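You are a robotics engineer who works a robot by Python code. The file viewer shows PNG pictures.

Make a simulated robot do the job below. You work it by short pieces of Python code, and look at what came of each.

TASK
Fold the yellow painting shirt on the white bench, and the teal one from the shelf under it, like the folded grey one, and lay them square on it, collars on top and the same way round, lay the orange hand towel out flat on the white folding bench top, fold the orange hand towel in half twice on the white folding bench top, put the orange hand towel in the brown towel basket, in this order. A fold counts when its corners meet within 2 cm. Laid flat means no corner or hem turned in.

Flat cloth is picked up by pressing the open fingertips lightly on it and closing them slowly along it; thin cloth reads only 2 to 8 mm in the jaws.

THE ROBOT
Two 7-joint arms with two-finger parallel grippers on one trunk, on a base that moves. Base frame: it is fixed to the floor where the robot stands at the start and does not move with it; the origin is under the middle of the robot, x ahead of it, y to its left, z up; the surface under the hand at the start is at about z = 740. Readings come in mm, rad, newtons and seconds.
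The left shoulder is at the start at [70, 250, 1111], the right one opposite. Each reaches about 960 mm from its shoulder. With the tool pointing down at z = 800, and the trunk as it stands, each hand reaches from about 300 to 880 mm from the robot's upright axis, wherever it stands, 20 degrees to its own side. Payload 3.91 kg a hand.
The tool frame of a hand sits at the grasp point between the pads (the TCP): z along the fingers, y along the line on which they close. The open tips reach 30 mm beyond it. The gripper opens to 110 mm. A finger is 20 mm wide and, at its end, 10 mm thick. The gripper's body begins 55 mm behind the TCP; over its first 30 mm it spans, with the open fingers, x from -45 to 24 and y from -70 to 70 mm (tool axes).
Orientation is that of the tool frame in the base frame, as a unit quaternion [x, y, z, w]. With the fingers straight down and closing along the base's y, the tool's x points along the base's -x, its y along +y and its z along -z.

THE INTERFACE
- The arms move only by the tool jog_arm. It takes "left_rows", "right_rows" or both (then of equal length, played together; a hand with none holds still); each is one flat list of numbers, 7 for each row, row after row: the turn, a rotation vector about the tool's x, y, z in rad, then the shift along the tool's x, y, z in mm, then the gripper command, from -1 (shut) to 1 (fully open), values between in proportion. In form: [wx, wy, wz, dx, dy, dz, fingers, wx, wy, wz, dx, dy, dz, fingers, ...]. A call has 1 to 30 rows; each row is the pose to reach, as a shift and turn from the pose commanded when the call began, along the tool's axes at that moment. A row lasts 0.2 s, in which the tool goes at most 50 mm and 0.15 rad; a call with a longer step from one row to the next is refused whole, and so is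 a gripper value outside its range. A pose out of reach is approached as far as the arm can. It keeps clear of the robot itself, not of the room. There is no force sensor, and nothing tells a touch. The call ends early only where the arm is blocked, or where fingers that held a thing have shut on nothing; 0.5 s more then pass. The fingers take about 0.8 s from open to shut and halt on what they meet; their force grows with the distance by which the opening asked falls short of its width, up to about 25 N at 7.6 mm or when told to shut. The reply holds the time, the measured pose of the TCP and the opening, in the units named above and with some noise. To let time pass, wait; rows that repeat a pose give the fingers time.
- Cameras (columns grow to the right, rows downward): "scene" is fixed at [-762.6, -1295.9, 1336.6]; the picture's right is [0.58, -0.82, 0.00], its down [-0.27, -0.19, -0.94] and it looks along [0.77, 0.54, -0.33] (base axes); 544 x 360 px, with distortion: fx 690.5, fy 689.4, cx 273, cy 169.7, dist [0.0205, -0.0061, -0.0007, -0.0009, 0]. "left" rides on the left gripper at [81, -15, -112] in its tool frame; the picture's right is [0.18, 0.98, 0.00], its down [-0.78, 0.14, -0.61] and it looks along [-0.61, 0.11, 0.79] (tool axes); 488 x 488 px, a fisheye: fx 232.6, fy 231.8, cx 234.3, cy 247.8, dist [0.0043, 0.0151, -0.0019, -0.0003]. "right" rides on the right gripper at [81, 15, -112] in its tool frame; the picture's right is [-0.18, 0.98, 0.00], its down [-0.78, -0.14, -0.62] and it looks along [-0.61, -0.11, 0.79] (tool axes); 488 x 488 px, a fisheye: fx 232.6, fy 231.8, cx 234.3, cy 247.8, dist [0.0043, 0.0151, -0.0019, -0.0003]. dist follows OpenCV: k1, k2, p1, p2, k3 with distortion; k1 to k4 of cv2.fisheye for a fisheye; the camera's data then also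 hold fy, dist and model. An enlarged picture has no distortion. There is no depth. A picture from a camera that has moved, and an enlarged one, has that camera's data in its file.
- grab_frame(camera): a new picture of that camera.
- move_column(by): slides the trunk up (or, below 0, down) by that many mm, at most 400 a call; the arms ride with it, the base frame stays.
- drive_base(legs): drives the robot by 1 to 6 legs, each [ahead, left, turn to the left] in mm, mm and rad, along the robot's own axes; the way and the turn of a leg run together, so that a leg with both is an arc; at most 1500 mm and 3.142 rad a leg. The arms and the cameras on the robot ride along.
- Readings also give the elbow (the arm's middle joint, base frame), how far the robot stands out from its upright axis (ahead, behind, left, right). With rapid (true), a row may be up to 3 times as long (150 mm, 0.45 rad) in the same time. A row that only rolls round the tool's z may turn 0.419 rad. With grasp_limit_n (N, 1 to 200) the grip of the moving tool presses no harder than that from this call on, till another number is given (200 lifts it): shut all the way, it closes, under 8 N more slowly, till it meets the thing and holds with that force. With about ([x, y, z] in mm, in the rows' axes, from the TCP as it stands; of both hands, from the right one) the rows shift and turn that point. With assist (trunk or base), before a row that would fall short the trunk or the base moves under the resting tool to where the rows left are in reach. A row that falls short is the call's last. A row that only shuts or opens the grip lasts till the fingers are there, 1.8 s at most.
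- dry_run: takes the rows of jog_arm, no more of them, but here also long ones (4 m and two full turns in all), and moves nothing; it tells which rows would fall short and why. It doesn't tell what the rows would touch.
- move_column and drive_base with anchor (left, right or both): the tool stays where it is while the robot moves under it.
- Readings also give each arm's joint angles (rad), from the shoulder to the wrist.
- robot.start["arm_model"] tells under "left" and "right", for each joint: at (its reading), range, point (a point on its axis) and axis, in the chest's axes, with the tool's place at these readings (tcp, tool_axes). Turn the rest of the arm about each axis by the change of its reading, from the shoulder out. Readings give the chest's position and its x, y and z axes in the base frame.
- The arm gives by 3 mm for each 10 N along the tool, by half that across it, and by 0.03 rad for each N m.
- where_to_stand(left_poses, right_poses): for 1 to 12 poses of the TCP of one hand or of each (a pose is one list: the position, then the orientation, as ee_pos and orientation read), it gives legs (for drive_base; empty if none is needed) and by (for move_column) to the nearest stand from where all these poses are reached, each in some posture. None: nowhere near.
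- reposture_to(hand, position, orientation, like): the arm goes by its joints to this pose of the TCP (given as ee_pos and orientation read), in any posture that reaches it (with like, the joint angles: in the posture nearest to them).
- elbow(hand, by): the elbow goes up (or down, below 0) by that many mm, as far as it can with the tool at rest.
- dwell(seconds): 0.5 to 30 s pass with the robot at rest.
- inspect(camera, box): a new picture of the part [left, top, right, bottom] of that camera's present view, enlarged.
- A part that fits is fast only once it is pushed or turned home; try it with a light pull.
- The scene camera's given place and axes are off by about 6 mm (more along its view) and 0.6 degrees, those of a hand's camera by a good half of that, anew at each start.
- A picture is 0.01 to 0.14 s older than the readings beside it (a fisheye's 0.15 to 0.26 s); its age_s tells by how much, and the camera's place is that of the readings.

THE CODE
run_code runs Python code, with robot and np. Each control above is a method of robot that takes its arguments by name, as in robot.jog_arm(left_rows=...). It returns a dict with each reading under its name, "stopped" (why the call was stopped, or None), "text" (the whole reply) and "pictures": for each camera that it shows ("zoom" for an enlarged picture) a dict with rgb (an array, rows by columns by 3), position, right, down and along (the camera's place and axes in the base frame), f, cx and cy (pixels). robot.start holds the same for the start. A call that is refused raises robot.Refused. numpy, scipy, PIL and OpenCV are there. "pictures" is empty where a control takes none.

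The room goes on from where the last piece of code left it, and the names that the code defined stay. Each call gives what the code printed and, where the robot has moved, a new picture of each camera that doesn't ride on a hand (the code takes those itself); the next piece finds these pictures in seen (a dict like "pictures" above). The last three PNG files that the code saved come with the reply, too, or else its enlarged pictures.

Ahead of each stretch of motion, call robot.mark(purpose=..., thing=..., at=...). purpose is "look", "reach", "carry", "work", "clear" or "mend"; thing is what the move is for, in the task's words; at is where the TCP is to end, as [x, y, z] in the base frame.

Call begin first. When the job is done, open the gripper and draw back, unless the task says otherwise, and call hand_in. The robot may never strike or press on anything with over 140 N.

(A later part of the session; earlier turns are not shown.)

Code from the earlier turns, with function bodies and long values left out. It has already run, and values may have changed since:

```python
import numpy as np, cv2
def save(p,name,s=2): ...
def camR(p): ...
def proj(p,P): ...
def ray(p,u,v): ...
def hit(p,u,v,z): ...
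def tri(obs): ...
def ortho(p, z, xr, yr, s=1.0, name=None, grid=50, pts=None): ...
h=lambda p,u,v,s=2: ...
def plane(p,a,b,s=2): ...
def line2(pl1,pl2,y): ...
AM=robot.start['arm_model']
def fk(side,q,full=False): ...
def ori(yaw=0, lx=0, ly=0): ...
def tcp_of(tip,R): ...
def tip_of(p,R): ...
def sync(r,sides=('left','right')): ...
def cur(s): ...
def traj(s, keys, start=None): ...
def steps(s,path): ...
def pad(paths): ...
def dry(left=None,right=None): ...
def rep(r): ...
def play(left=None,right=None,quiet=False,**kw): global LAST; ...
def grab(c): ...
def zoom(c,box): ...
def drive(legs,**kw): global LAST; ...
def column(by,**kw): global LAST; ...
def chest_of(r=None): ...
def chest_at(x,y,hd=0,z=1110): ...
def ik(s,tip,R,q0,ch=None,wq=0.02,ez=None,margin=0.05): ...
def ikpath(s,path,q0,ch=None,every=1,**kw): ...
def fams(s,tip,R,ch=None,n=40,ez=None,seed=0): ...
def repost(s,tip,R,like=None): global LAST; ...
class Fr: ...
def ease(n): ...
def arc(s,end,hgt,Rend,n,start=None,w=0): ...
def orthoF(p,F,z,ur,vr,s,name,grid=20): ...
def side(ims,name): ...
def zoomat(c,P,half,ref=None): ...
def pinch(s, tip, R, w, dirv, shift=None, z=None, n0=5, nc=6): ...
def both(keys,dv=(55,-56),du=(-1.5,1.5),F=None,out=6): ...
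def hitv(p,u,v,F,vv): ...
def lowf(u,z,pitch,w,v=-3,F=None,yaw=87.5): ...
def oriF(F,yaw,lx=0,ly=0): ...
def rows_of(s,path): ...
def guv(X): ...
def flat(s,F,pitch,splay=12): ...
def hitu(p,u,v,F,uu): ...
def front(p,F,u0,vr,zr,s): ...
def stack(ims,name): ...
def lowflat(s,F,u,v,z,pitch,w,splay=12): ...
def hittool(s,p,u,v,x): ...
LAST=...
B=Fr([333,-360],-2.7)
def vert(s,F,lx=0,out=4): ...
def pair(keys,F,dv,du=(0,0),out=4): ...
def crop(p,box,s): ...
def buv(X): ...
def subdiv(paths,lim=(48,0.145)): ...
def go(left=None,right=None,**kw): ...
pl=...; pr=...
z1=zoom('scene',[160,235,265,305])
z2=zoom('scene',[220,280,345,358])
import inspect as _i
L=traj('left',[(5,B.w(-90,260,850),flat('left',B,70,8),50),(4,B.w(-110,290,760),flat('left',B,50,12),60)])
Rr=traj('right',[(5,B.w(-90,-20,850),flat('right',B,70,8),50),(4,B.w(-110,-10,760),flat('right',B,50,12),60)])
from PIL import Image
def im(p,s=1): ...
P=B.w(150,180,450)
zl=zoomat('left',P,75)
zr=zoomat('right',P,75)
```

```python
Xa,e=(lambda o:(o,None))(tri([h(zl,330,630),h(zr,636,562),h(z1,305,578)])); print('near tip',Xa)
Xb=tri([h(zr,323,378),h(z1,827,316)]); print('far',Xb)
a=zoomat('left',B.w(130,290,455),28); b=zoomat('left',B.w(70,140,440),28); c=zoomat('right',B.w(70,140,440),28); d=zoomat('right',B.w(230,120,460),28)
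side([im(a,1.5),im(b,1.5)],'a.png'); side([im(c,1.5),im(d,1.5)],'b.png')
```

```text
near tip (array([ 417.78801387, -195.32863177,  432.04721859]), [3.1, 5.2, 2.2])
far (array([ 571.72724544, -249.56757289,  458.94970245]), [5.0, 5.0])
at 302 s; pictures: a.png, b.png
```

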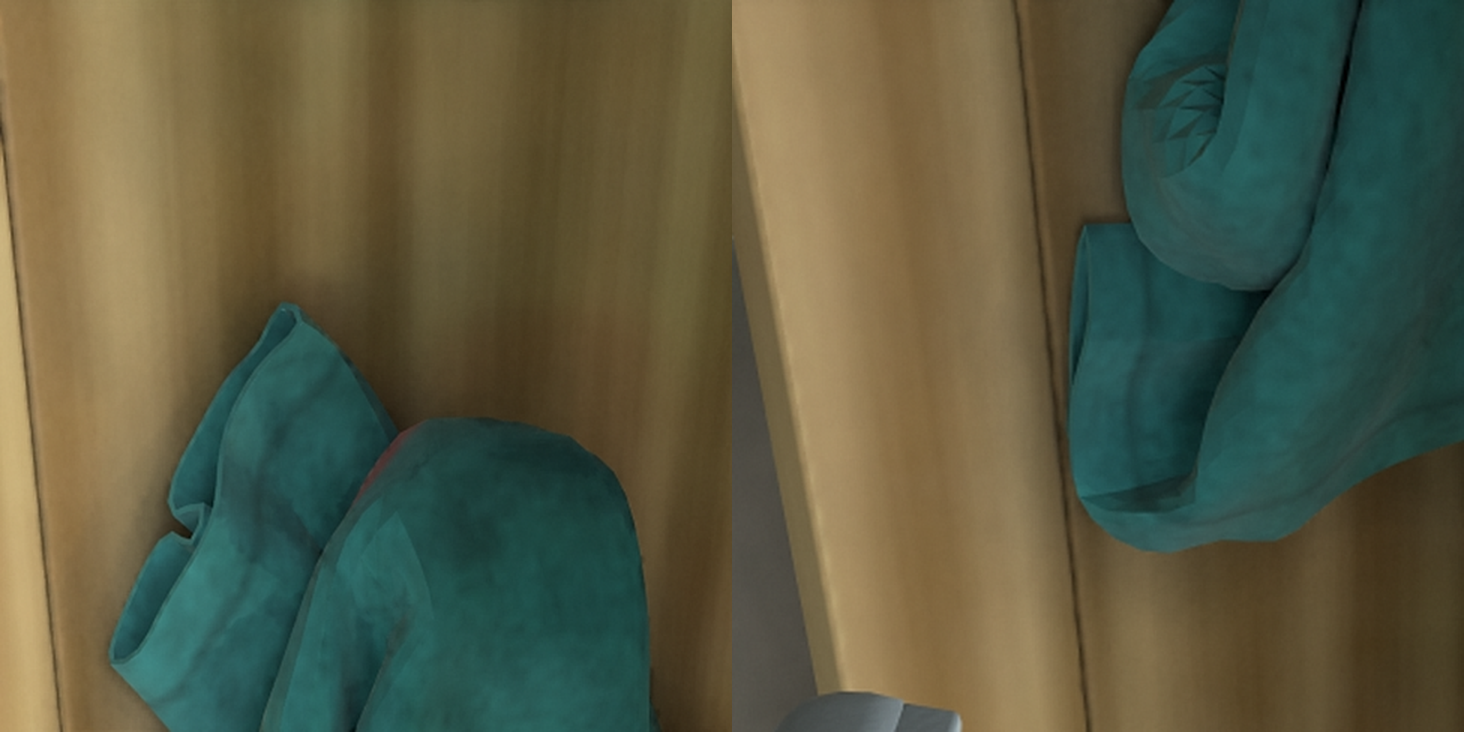

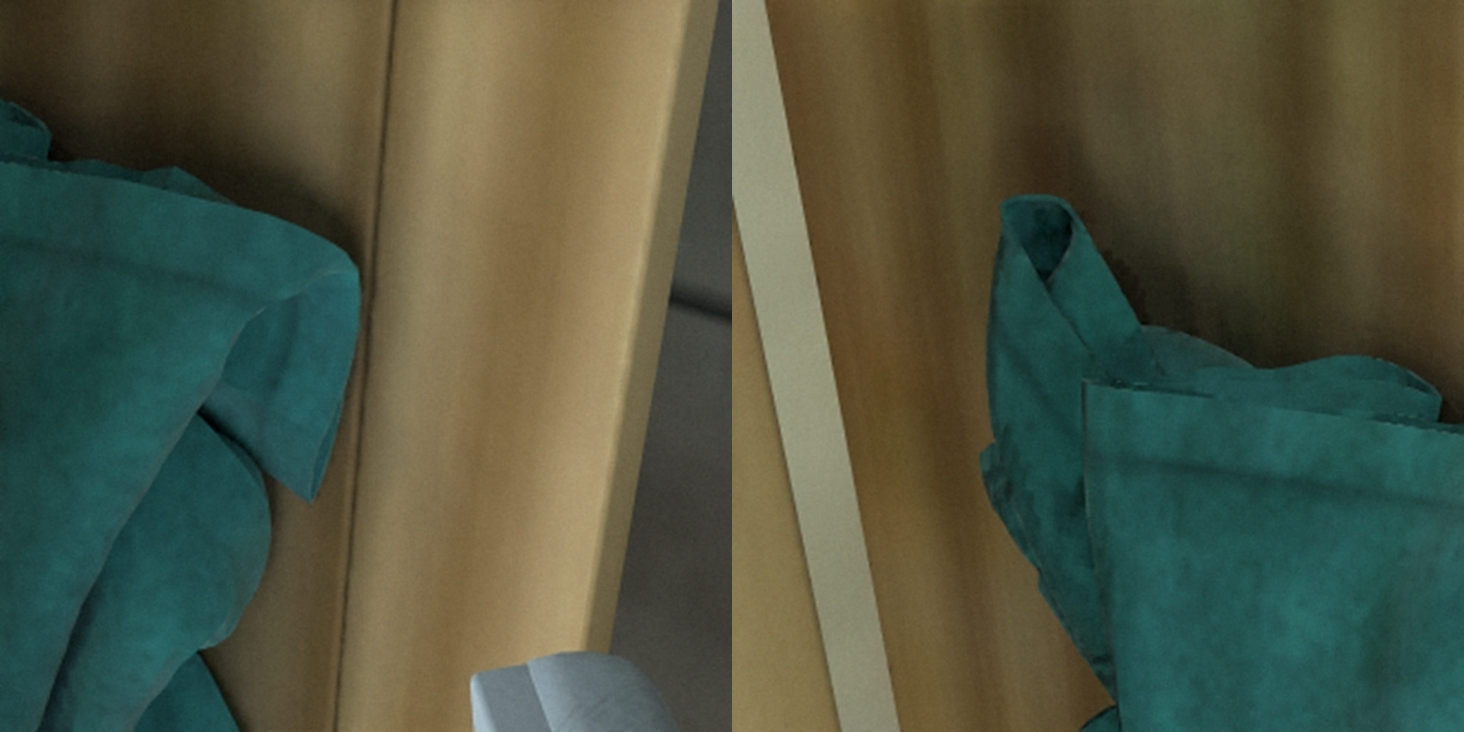

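```python
a=zoomat('scene',B.w(215,115,450),22); save(a,'a.png')
b=zoomat('scene',B.w(85,140,440),22); save(b,'b.png')
print(a['rgb'].shape)
print(buv(tri([h(zl,300,937),h(zr,752,166),h(z2,37,330)])[0]), tri([h(zl,300,937),h(zr,752,166),h(z2,37,330)])[1])
print(buv(tri([h(zl,300,937),h(zr,752,166)])[0]),tri([h(zl,300,937),h(zr,752,166)])[1])
print(buv(tri([h(zl,330,630),h(zr,636,562)])[0]),tri([h(zl,330,630),h(zr,636,562)])[1])
print(buv(tri([h(zl,420,245),h(zr,528,771)])[0]),tri([h(zl,420,245),h(zr,528,771)])[1])
print(buv(tri([h(zl,321,443),h(zr,620,708)])[0]),tri([h(zl,321,443),h(zr,620,708)])[1])
print(buv(tri([h(zl,606,701),h(zr,323,378)])[0]),tri([h(zl,606,701),h(zr,323,378)])[1])
```

```text
(358, 544, 3)
[ 42.  13. 434.] [2.4, 4.3, 2.0]
[ 43.  13. 434.] [3.3, 3.3]
[ 77. 169. 434.] [4.0, 4.0]
[129. 304. 439.] [6.2, 6.2]
[ 79. 244. 436.] [4.4, 4.4]
[215. 109. 476.] [4.3, 4.3]
at 302 s; pictures: a.png, b.png
```

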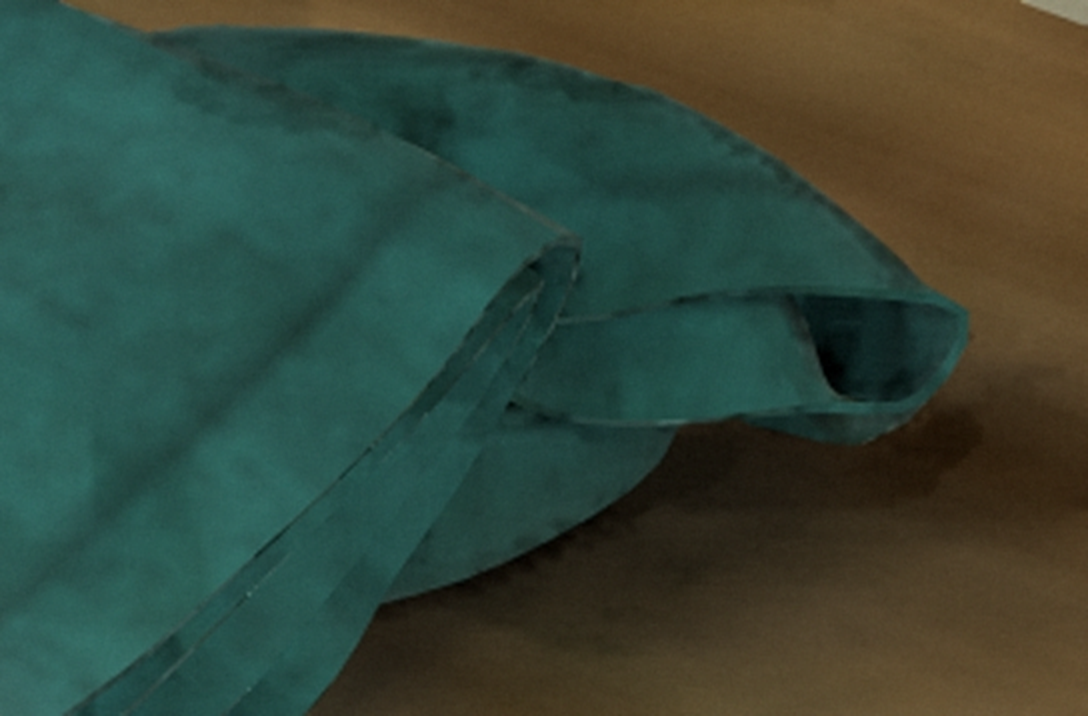

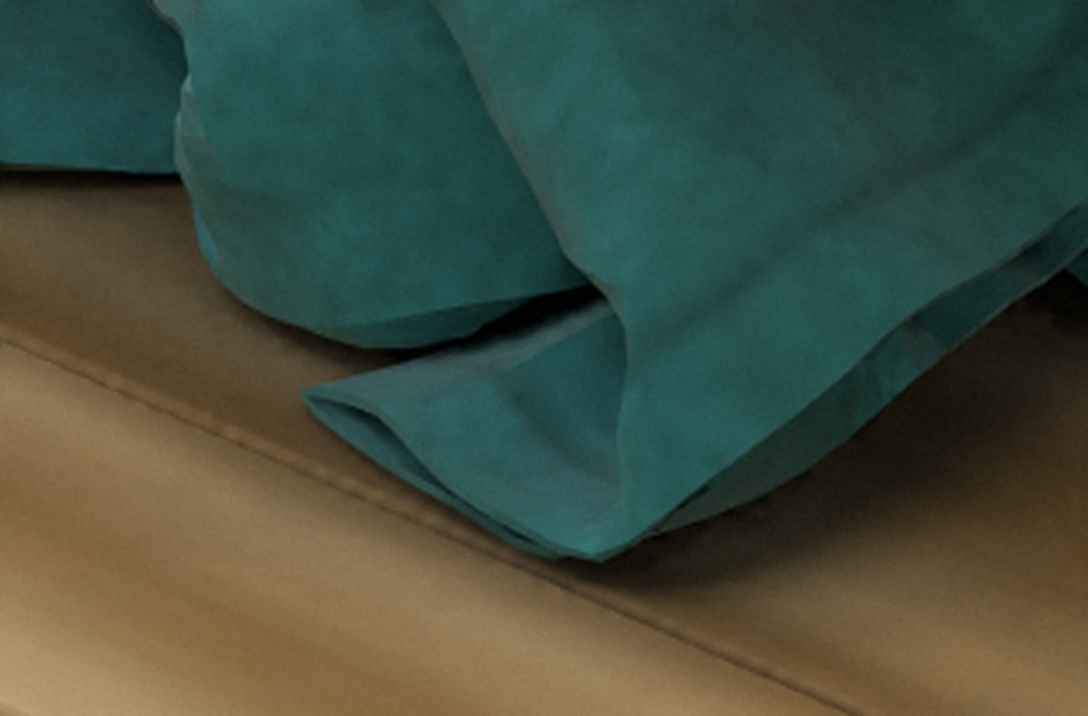

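```python
Rg=oriF(B,-180,-50,0); print(Rg.as_matrix().round(2))
robot.mark(purpose='reach',thing='teal shirt',at=list(map(float,tcp_of(B.w(90,160,437),Rg).round())))
L=traj('left',[(6,B.w(-70,215,590),oriF(B,-140,-45,0),44),(5,B.w(40,160,478),Rg,44)])
o=ikpath('left',L,np.array(LAST['left_joint angles']),every=2)
r=go(L,None)
if r is not None:
    pl=grab('left'); save(pl,'l.png'); zl2=zoomat('left',B.w(85,160,435),55); save(zl2,'zl.png')
```

```text
[[ 0.64 -0.05  0.77]
 [-0.03 -1.   -0.04]
 [ 0.77  0.   -0.64]]
0 [238. -69. 751.] [ 1.12  0.91 -1.75  2.34  0.28 -1.26 -0.26] e 0.0 0.000 elb [ 59. 322. 991.] wr [ 99. -39. 919.]
2 [248. -94. 694.] [ 1.09  0.76 -1.86  2.21  0.15 -1.3  -0.37] e 0.0 0.000 elb [ 90. 281. 962.] wr [103. -75. 858.]
4 [ 264. -128.  620.] [ 1.04  0.58 -1.96  1.98  0.04 -1.3  -0.48] e 0.0 0.000 elb [118. 223. 926.] wr [ 112. -117.  779.]
6 [ 291. -156.  562.] [ 1.02  0.42 -2.05  1.75 -0.   -1.24 -0.62] e 0.0 0.000 elb [139. 167. 907.] wr [ 132. -150.  715.]
8 [ 347. -187.  505.] [ 1.02  0.24 -2.13  1.41  0.01 -1.08 -0.8 ] e 0.0 0.000 elb [155.  99. 894.] wr [ 184. -181.  653.]
10 [ 380. -202.  478.] [ 1.02  0.13 -2.22  1.2   0.02 -0.98 -0.97] e 0.0 0.000 elb [160.  54. 890.] wr [ 212. -194.  619.]
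rows 11 {'left': [43.514, 0.141]}
every row is in reach
left tip [ 380.1 -202.6  477.6] err [-0.4 -0.5 -0.4] rot err 0.003 w 44.1 q [ 1.    0.15 -2.17  1.22 -0.01 -0.99 -1.01] elb [154.  61. 883.]
right tip [ 222.5 -366.   760.1] err [-0.2 -1.2  0.1] rot err 0.003 w 60.6 q [ 1.13  0.8  -1.75  2.38  0.29 -1.44  0.  ] elb [  94. -756.  979.]
t 305.8 base [-240.7, -236.1, 0.011] chest [-238.6, -236.0, 1108.2] stopped None
at 306 s; pictures: scene, l.png, zl.png
```

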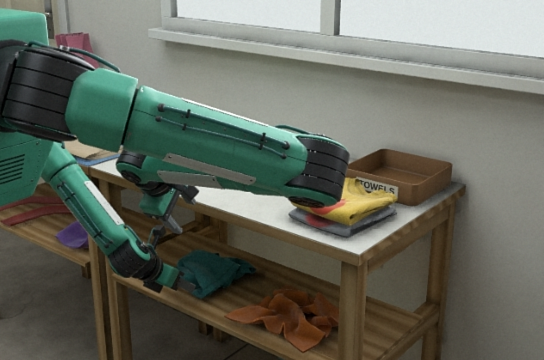

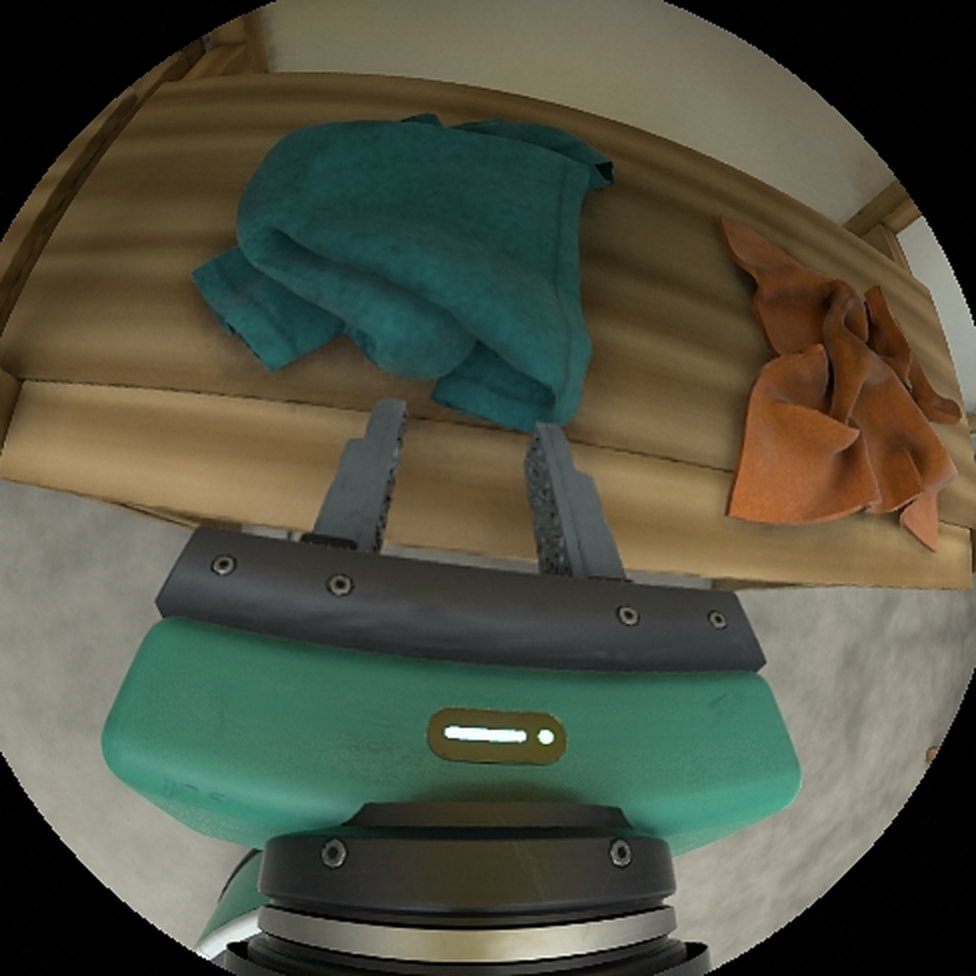

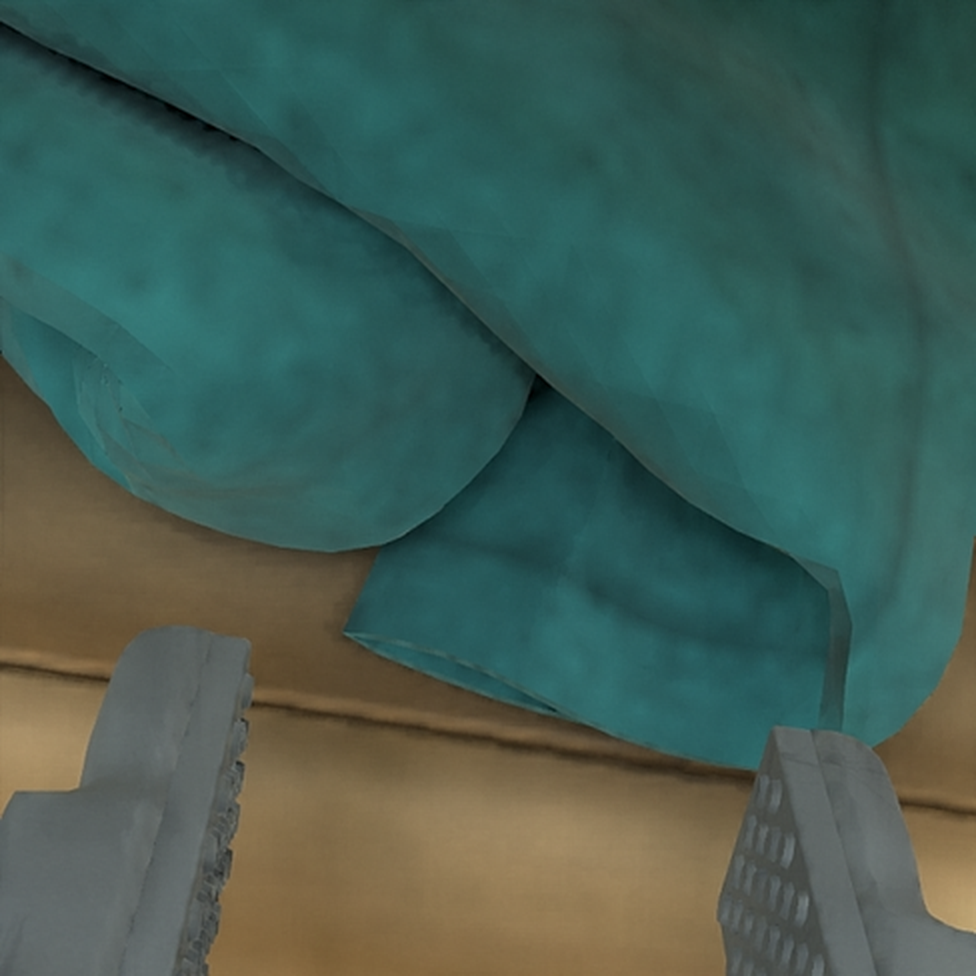

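```python
for o in ([h(zl2,345,633),h(zr,636,562)],[h(zl2,345,633),h(zl,330,630)],[h(zl2,345,633),h(b,303,392)]):
    X,e=tri(o); print(buv(X),e)
# plank line: u at several z for each camera
for nm,p,pts in (('zl2',zl2,[(0,667),(976,815)]),('zl',zl,[(243,0),(336,920)]),('zr',zr,[(690,145),(626,945)]),('scene',b,[(0,338),(850,712)])):
    print(nm,[[buv(hit(p,u/2,v/2,z)).round(1)[:2] for u,v in pts] for z in (420,430)])
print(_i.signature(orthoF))
orthoF(zl2,B,434,(50,130),(90,220),7,'o.png',grid=10)
```

```text
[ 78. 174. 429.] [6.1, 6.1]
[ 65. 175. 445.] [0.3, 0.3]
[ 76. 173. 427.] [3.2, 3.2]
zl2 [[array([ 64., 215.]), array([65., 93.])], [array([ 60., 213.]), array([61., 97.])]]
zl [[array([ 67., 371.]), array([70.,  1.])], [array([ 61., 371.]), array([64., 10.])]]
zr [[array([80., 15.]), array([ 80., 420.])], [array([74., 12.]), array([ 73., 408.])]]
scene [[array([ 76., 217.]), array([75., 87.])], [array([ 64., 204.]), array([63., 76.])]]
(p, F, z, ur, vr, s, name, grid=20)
at 306 s; pictures: o.png
```

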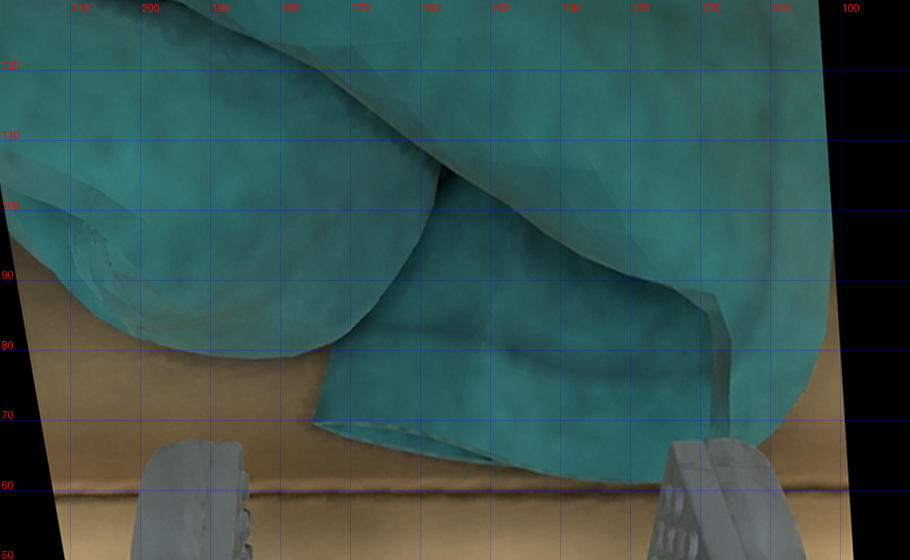

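```python
for nm,o in dict(towel=[h(pl,728,516),h(zl,300,937)],towel_r=[h(pl,728,516),h(zr,752,166)],towel_s=[h(pl,728,516),h(z2,37,330)],
   cuff1=[h(pl,191,275),h(zl,420,245)],cuff2=[h(pl,273,371),h(zl,321,443)],cuff1s=[h(pl,191,275),h(z1,88,322)],cuff2s=[h(pl,273,371),h(z1,108,478)],
   cuff1r=[h(pl,191,275),h(zr,528,771)],cuff2r=[h(pl,273,371),h(zr,620,708)],
   tfar=[h(pl,722,216),h(zl,603,833)],tfars=[h(pl,722,216),h(z2,585,58)],tc2=[h(pl,935,551),h(z2,722,645)]).items():
    X,e=tri(o); print(nm,buv(X),e)
s4=zoomat('scene',B.w(60,160,450),35); save(s4,'a.png')
r4=zoomat('right',B.w(60,160,450),45); save(r4,'b.png')
tip,R,w=cur('left')
for sx in (-10,10):
  for sy in (-22,22):
    P=tip+R.apply([sx,sy,0]); print(sx,sy,buv(P),np.round(proj(s4,P)*2),np.round(proj(r4,P)*2),np.round(proj(zl2,P)*2))
```

```text
towel [ 34.  22. 443.] [0.5, 0.5]
towel_r [ 40.  13. 436.] [4.5, 4.5]
towel_s [ 37.  12. 434.] [1.1, 1.1]
cuff1 [114. 307. 451.] [1.4, 1.4]
cuff2 [ 68. 248. 445.] [0.4, 0.4]
cuff1s [138. 321. 428.] [6.0, 6.0]
cuff2s [ 80. 252. 428.] [4.7, 4.7]
cuff1r [169. 355. 389.] [5.9, 5.9]
cuff2r [ 82. 253. 429.] [5.9, 5.9]
tfar [241.   6. 454.] [1.1, 1.1]
tfars [265. -12. 433.] [3.8, 3.8]
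tc2 [  35. -228.  434.] [1.7, 1.7]
-10 -22 [ 34. 182. 470.] [328. 272.] [498. 683.] [238. 823.]
-10 22 [ 34. 138. 470.] [519. 354.] [515. 514.] [708. 896.]
10 -22 [ 46. 182. 486.] [380. 160.] [416. 694.] [261. 623.]
10 22 [ 46. 138. 486.] [571. 240.] [427. 524.] [766. 708.]
at 306 s; pictures: a.png, b.png
```

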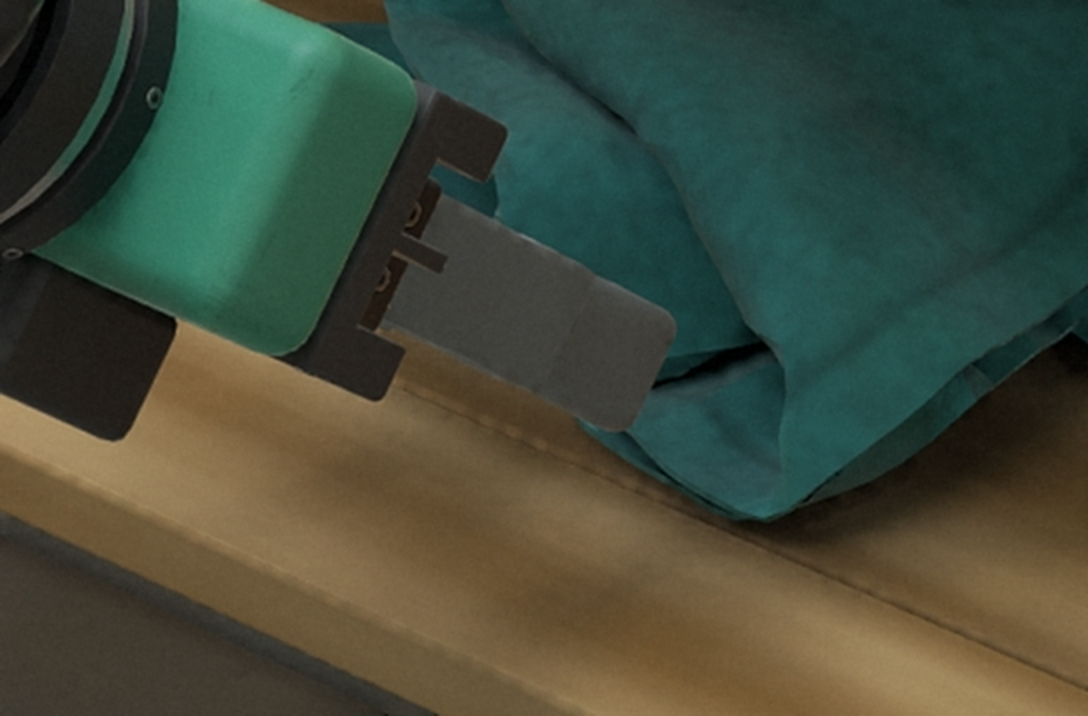

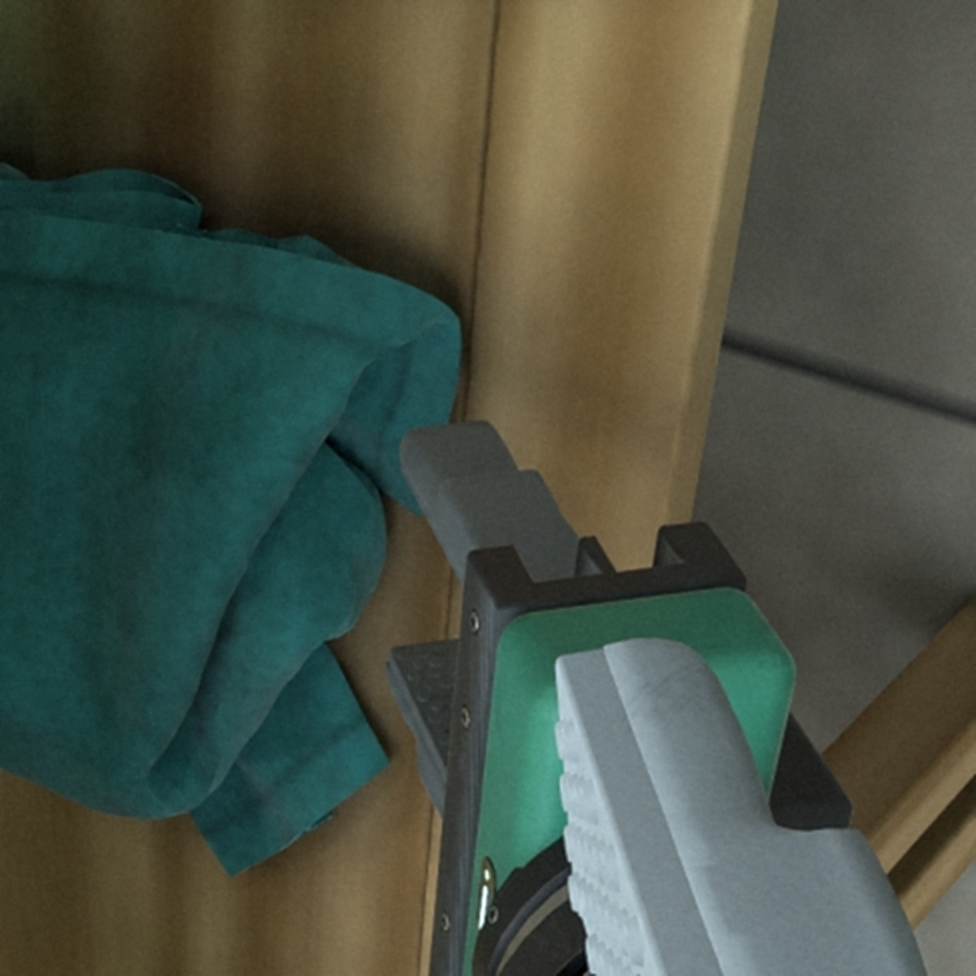

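```python
o=[h(s4,578-67,420-57),h(zl2,345,633-12)]
X,e=tri(o); print(buv(X),e)
X,e=tri([h(r4,388+27,765+54),h(pl,273,371-4)]); print('cuff',buv(X),e)
X,e=tri([h(r4,234+27,877+54),h(pl,191,275-4)]); print('cuff',buv(X),e)
for nm,p,pts in (('zl2',zl2,[(0,667-12),(976,815-12)]),('r4',r4,[(497+27,0+54),(422+27,976+54)]),('scene',s4,[(400-67,383-57),(1088-67,690-57)])):
    print(nm,[[buv(hit(p,u/2,v/2,z)).round(1)[:2] for u,v in pts] for z in (425,435,445)])
for nm,p,pts in (('r4 edge',r4,[(757+27,0+54),(680+27,510+54)]),('scene',s4,[(0-67,443-57),(600-67,716-57)])):
    print(nm,[[buv(hit(p,u/2,v/2,z)).round(1)[:2] for u,v in pts] for z in (425,435,445)])
```

```text
[ 68. 175. 441.] [0.1, 0.1]
cuff [ 66. 246. 453.] [1.0, 1.0]
cuff [107. 298. 466.] [0.4, 0.4]
zl2 [[array([ 64., 214.]), array([65., 95.])], [array([ 60., 212.]), array([61., 99.])], [array([ 56., 210.]), array([ 57., 103.])]]
r4 [[array([69., 61.]), array([ 65., 342.])], [array([63., 57.]), array([ 59., 332.])], [array([57., 53.]), array([ 53., 321.])]]
scene [[array([ 78., 229.]), array([75., 67.])], [array([ 65., 216.]), array([63., 56.])], [array([ 53., 202.]), array([50., 44.])]]
r4 edge [[array([ 9., 49.]), array([  7., 162.])], [array([ 4., 45.]), array([  2., 156.])], [array([-0., 42.]), array([ -2., 149.])]]
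scene [[array([ 21., 268.]), array([ 20., 124.])], [array([ 10., 254.]), array([  9., 112.])], [array([ -2., 240.]), array([ -3., 100.])]]
at 306 s; pictures: none, as the robot has not moved
```

```python
L=traj('left',[(3,B.w(73,153,458),Rg,34),(2,B.w(76,153,445.5),None,34)])
r=go(L,None)
zl3=zoomat('left',B.w(80,155,445),50); save(zl3,'zl.png')
s5=zoomat('scene',B.w(70,150,450),25); save(s5,'a.png')
```

```text
rows 5 {'left': [17.709, 0.0]}
every row is in reach
left tip [ 415.8 -211.5  451.6] err [-0.3 -0.8  6.1] rot err 0.010 w 34.2 q [ 0.94  0.07 -2.15  0.97 -0.01 -0.85 -1.01] elb [144.  27. 865.]
right tip [ 221.8 -365.9  760.2] err [-0.9 -1.1  0.2] rot err 0.003 w 60.6 q [ 1.13  0.79 -1.75  2.38  0.29 -1.44  0.  ] elb [  94. -755.  979.]
t 307.3 base [-240.7, -236.1, 0.011] chest [-240.5, -236.2, 1108.5] stopped None
at 307 s; pictures: scene, zl.png, a.png
```

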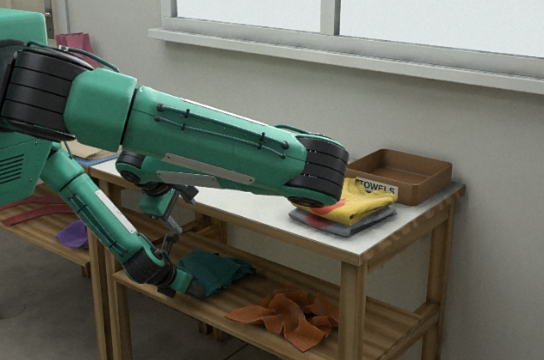

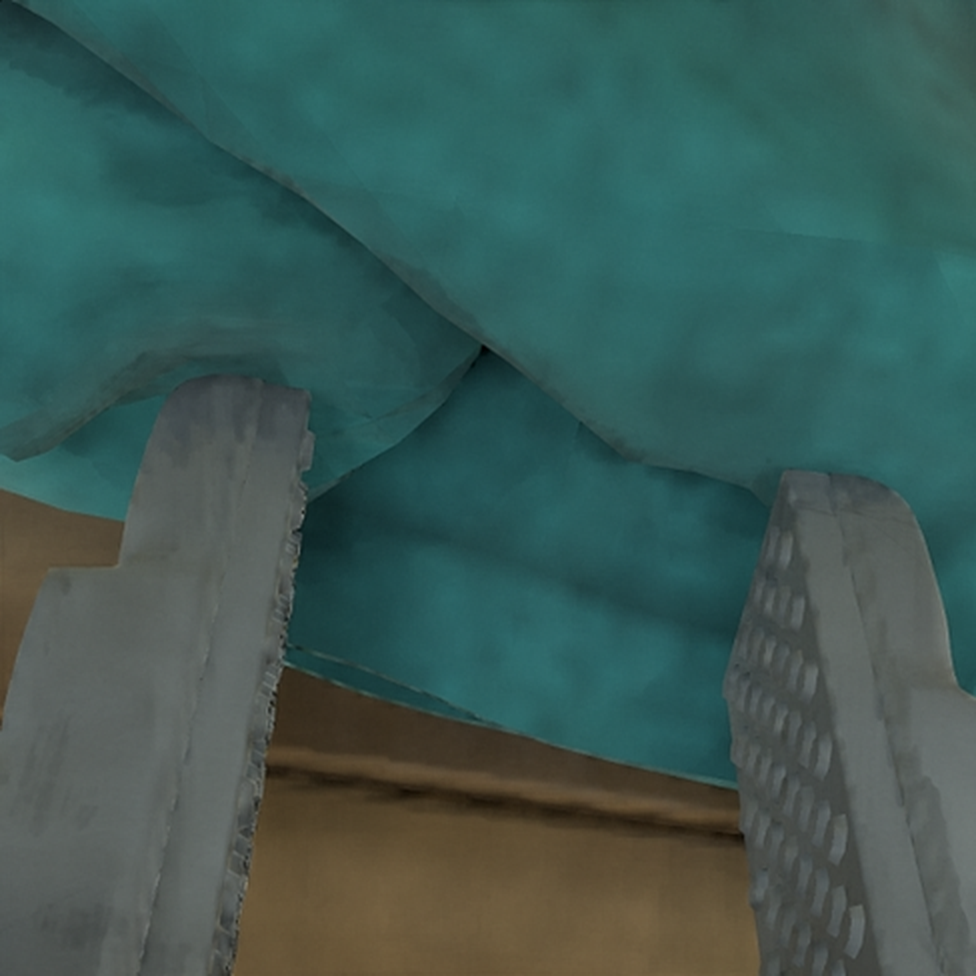

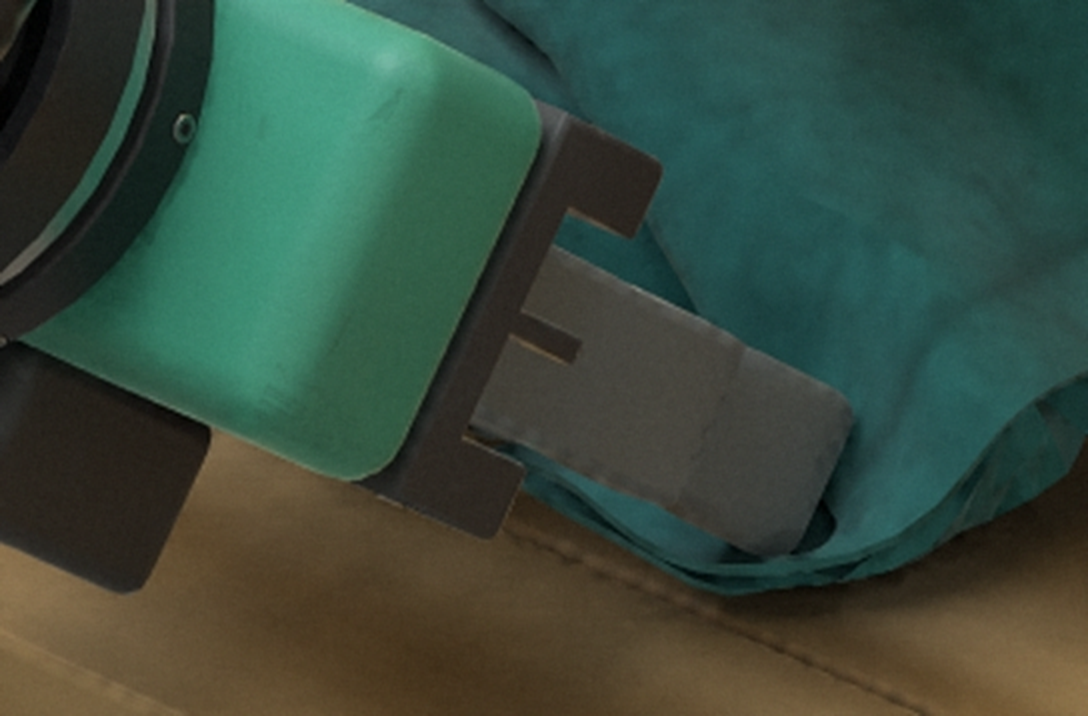

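```python
L=traj('left',[(1,B.w(75,153,449.5),None,34),(6,B.w(74,153,449.5),None,9),(1,None,None,0),(1,None,None,0)])
r=go(L,None)
zl3=zoomat('left',B.w(80,155,450),50); save(zl3,'zl.png')
s5=zoomat('scene',B.w(70,150,450),25); save(s5,'a.png')
```

```text
rows 9 {'left': [4.123, 0.0]}
every row is in reach
left tip [ 414.8 -211.2  451.9] err [ 0.7 -0.5  2.4] rot err 0.010 w 2.4 q [ 0.94  0.07 -2.15  0.98 -0.01 -0.86 -1.01] elb [144.  29. 865.]
right tip [ 222.3 -366.   760.3] err [-0.4 -1.2  0.3] rot err 0.003 w 60.6 q [ 1.13  0.8  -1.75  2.38  0.29 -1.44  0.  ] elb [  94. -756.  979.]
t 315.1 base [-240.7, -236.1, 0.011] chest [-239.7, -236.4, 1108.2] stopped None
at 315 s; pictures: scene, zl.png, a.png
```

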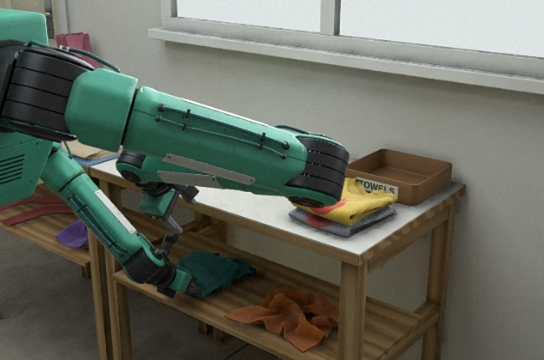

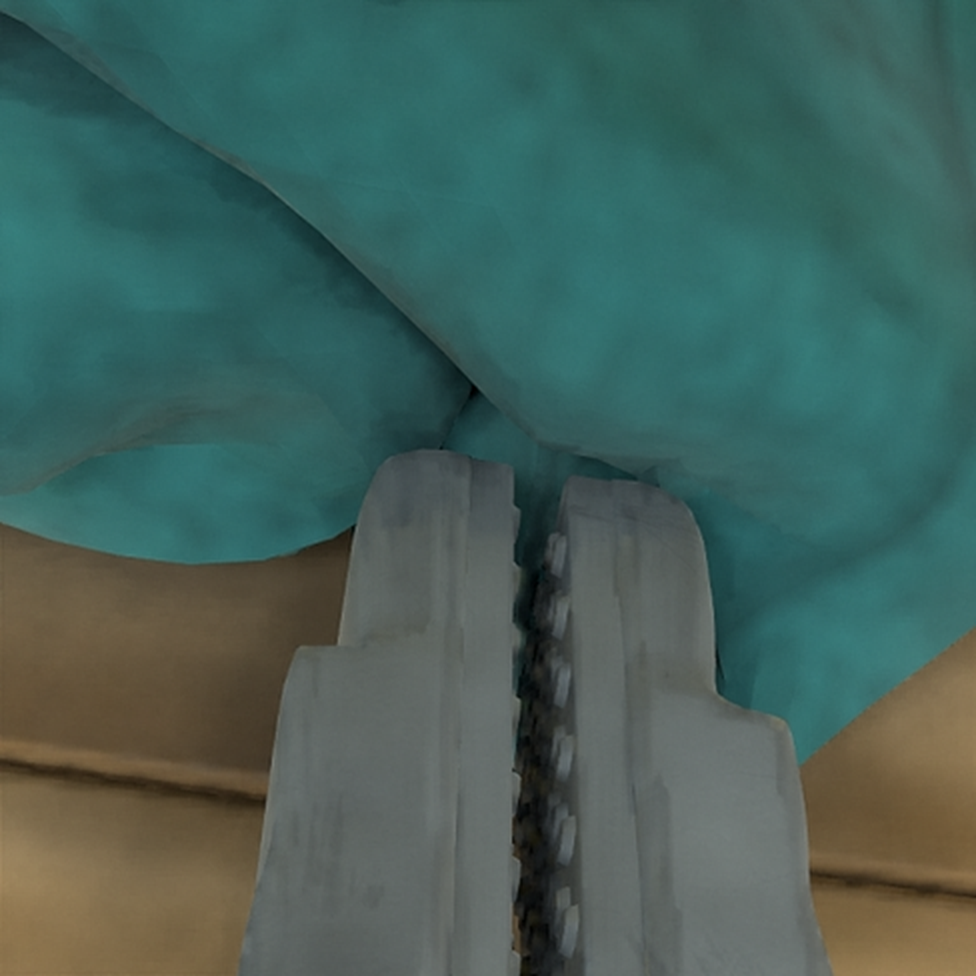

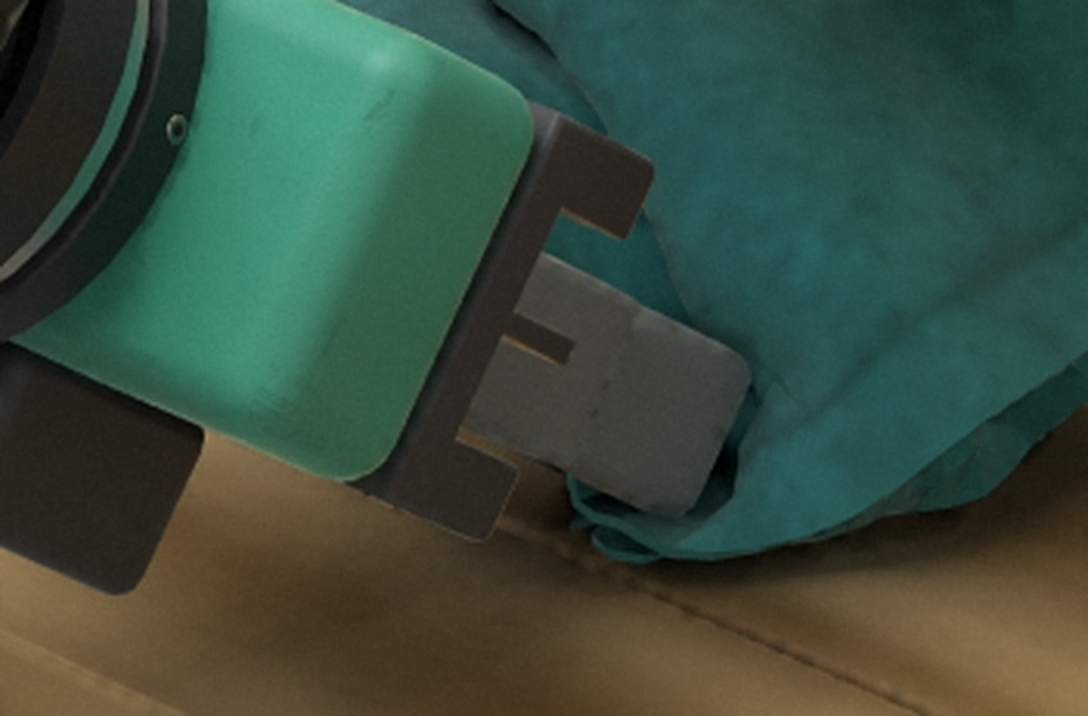

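```python
robot.mark(purpose='carry',thing='teal shirt',at=list(map(float,B.w(-120,230,990).round())))
L=traj('left',[(4,B.w(35,158,500),Rg,0),(5,B.w(-75,180,620),oriF(B,-180,-42,0),0),(6,B.w(-120,210,800),oriF(B,-180,-25,0),0),(6,B.w(-120,230,960),oriF(B,-180,-12,0),0)])
o=ikpath('left',L,np.array(LAST['left_joint angles']),every=3)
r=go(L,None)
if r is not None:
    pl=grab('left'); pr=grab('right'); side([im(pl,1.5),im(pr,1.5)],'lr.png')
    s5=zoomat('scene',B.w(-120,200,720),150); save(s5,'a.png')
```

```text
0 [ 411. -210.  454.] [ 0.95  0.08 -2.15  1.    0.   -0.86 -1.03] e 0.0 0.000 elb [145.  31. 866.] wr [ 242. -202.  596.]
3 [ 375. -204.  500.] [ 1.03  0.18 -2.15  1.29  0.01 -1.03 -1.04] e 0.0 0.000 elb [159.  71. 894.] wr [ 207. -196.  641.]
6 [ 306. -189.  566.] [ 1.13  0.3  -2.15  1.69  0.12 -1.22 -1.09] e 0.0 0.000 elb [171. 121. 934.] wr [ 151. -181.  721.]
9 [ 256. -171.  648.] [ 1.26  0.41 -2.11  2.01  0.29 -1.35 -1.15] e 0.0 0.000 elb [178. 161. 984.] wr [ 117. -165.  818.]
12 [ 229. -154.  740.] [ 1.44  0.51 -2.01  2.22  0.62 -1.39 -1.25] e 0.0 0.000 elb [ 179.  195. 1051.] wr [ 117. -149.  929.]
15 [ 223. -140.  831.] [ 1.61  0.59 -1.86  2.29  1.02 -1.4  -1.4 ] e 0.0 0.000 elb [ 168.  224. 1117.] wr [ 138. -136. 1034.]
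18 [ 224. -128.  931.] [ 1.78  0.65 -1.69  2.26  1.42 -1.47 -1.57] e 0.0 0.000 elb [ 148.  244. 1175.] wr [ 162. -125. 1142.]
20 [ 224. -125.  960.] [ 1.82  0.66 -1.64  2.2   1.57 -1.51 -1.65] e 0.0 0.000 elb [ 144.  246. 1187.] wr [ 178. -122. 1175.]
rows 21 {'left': [37.015, 0.049]}
every row is in reach
left tip [ 224.  -125.   959.5] err [ 0.1 -0.4 -0.5] rot err 0.003 w 2.4 q [ 1.84  0.66 -1.65  2.22  1.58 -1.5  -1.64] elb [ 142.  246. 1194.]
right tip [ 222.4 -365.4  760.3] err [-0.3 -0.6  0.3] rot err 0.003 w 60.6 q [ 1.13  0.8  -1.75  2.38  0.29 -1.44  0.  ] elb [  94. -755.  979.]
t 320.3 base [-240.7, -236.1, 0.011] chest [-238.7, -235.4, 1108.3] stopped None
at 322 s; pictures: scene, lr.png, a.png
```

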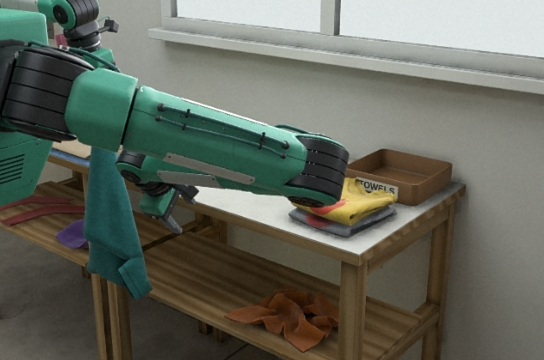

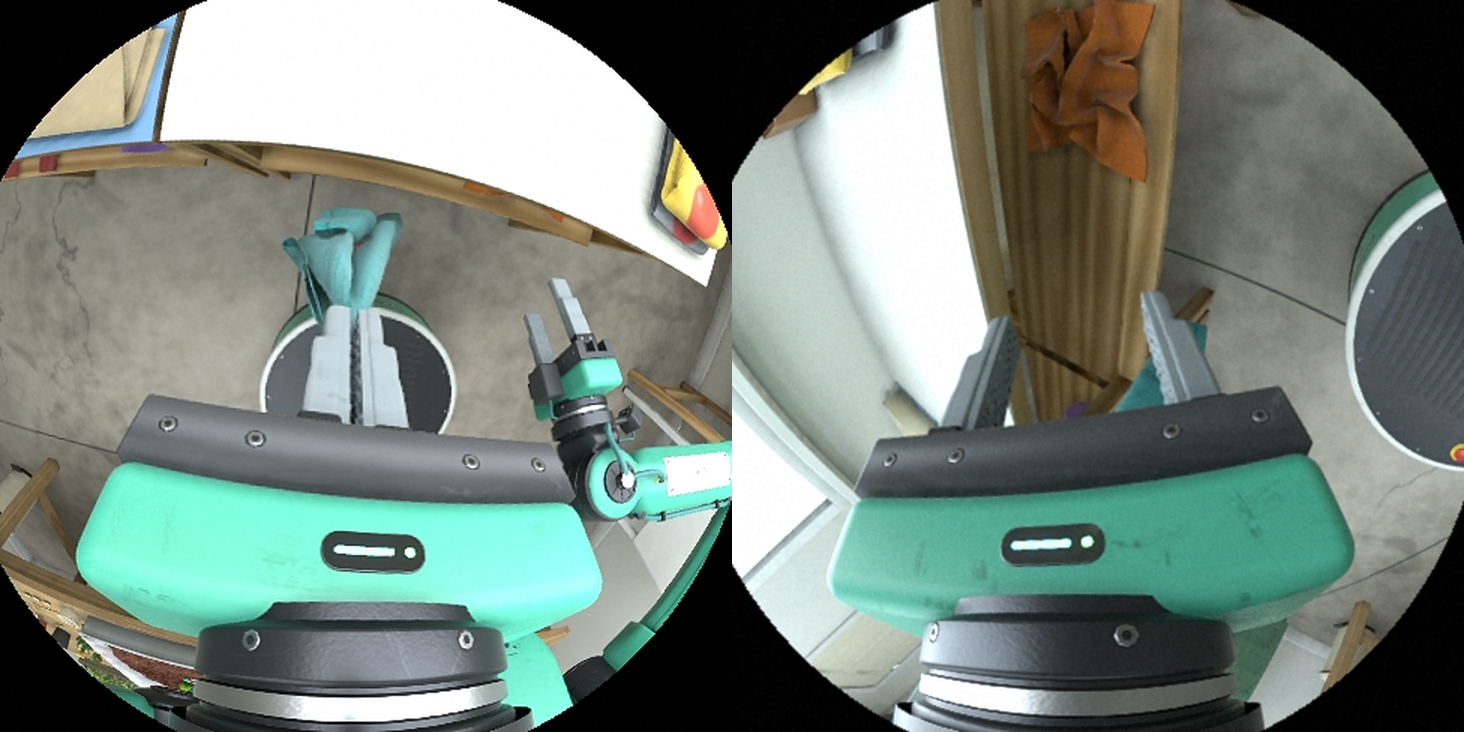

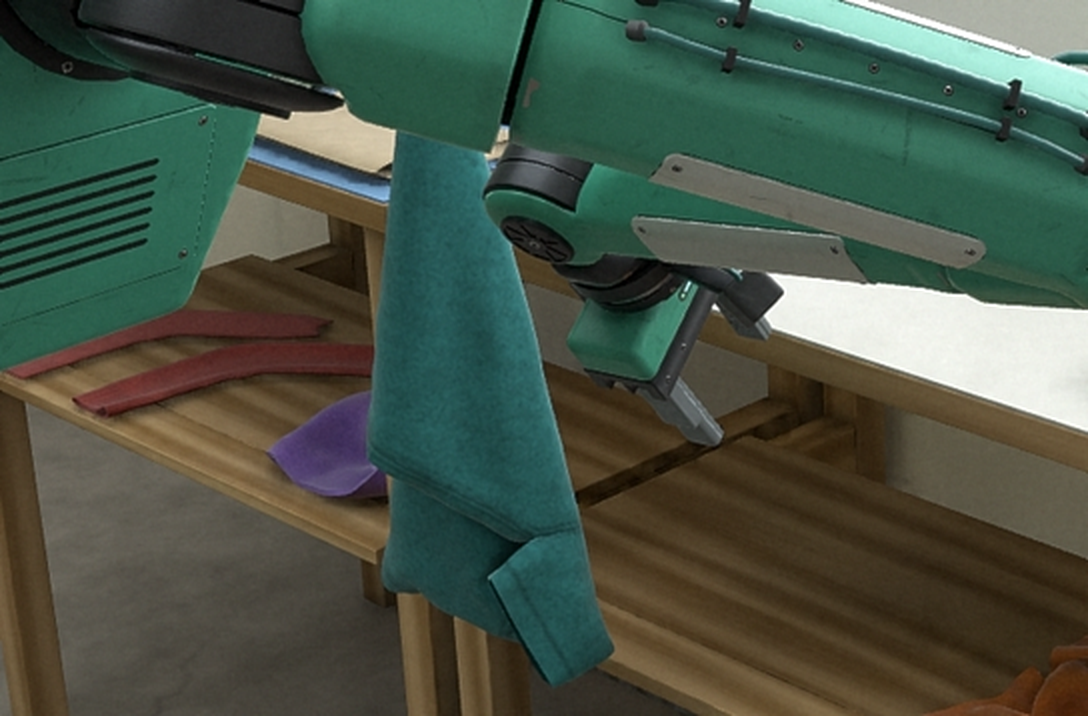

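```python
s6=zoomat('scene',B.w(-140,220,640),60); save(s6,'a.png')
zl4=zoomat('left',B.w(-120,230,680),70); save(zl4,'zl.png')
zr4=zoomat('right',B.w(-120,230,520),60); save(zr4,'zr.png')
for uu in (-200,-170,-140,-110):
    print(uu,buv(hitu(s5,369/2,457/2,B,uu)),buv(hitu(s5,530/2,537/2,B,uu)),buv(hitu(s5,555/2,686/2,B,uu)))
```

```text
-200 [-559.  546.  677.] [-552.  397.  668.] [-552.  385.  573.]
-170 [-531.  590.  654.] [-524.  436.  644.] [-524.  423.  546.]
-140 [-503.  634.  630.] [-496.  474.  621.] [-495.  461.  519.]
-110 [-475.  677.  607.] [-468.  513.  597.] [-467.  499.  492.]
at 327 s; pictures: a.png, zl.png, zr.png
```

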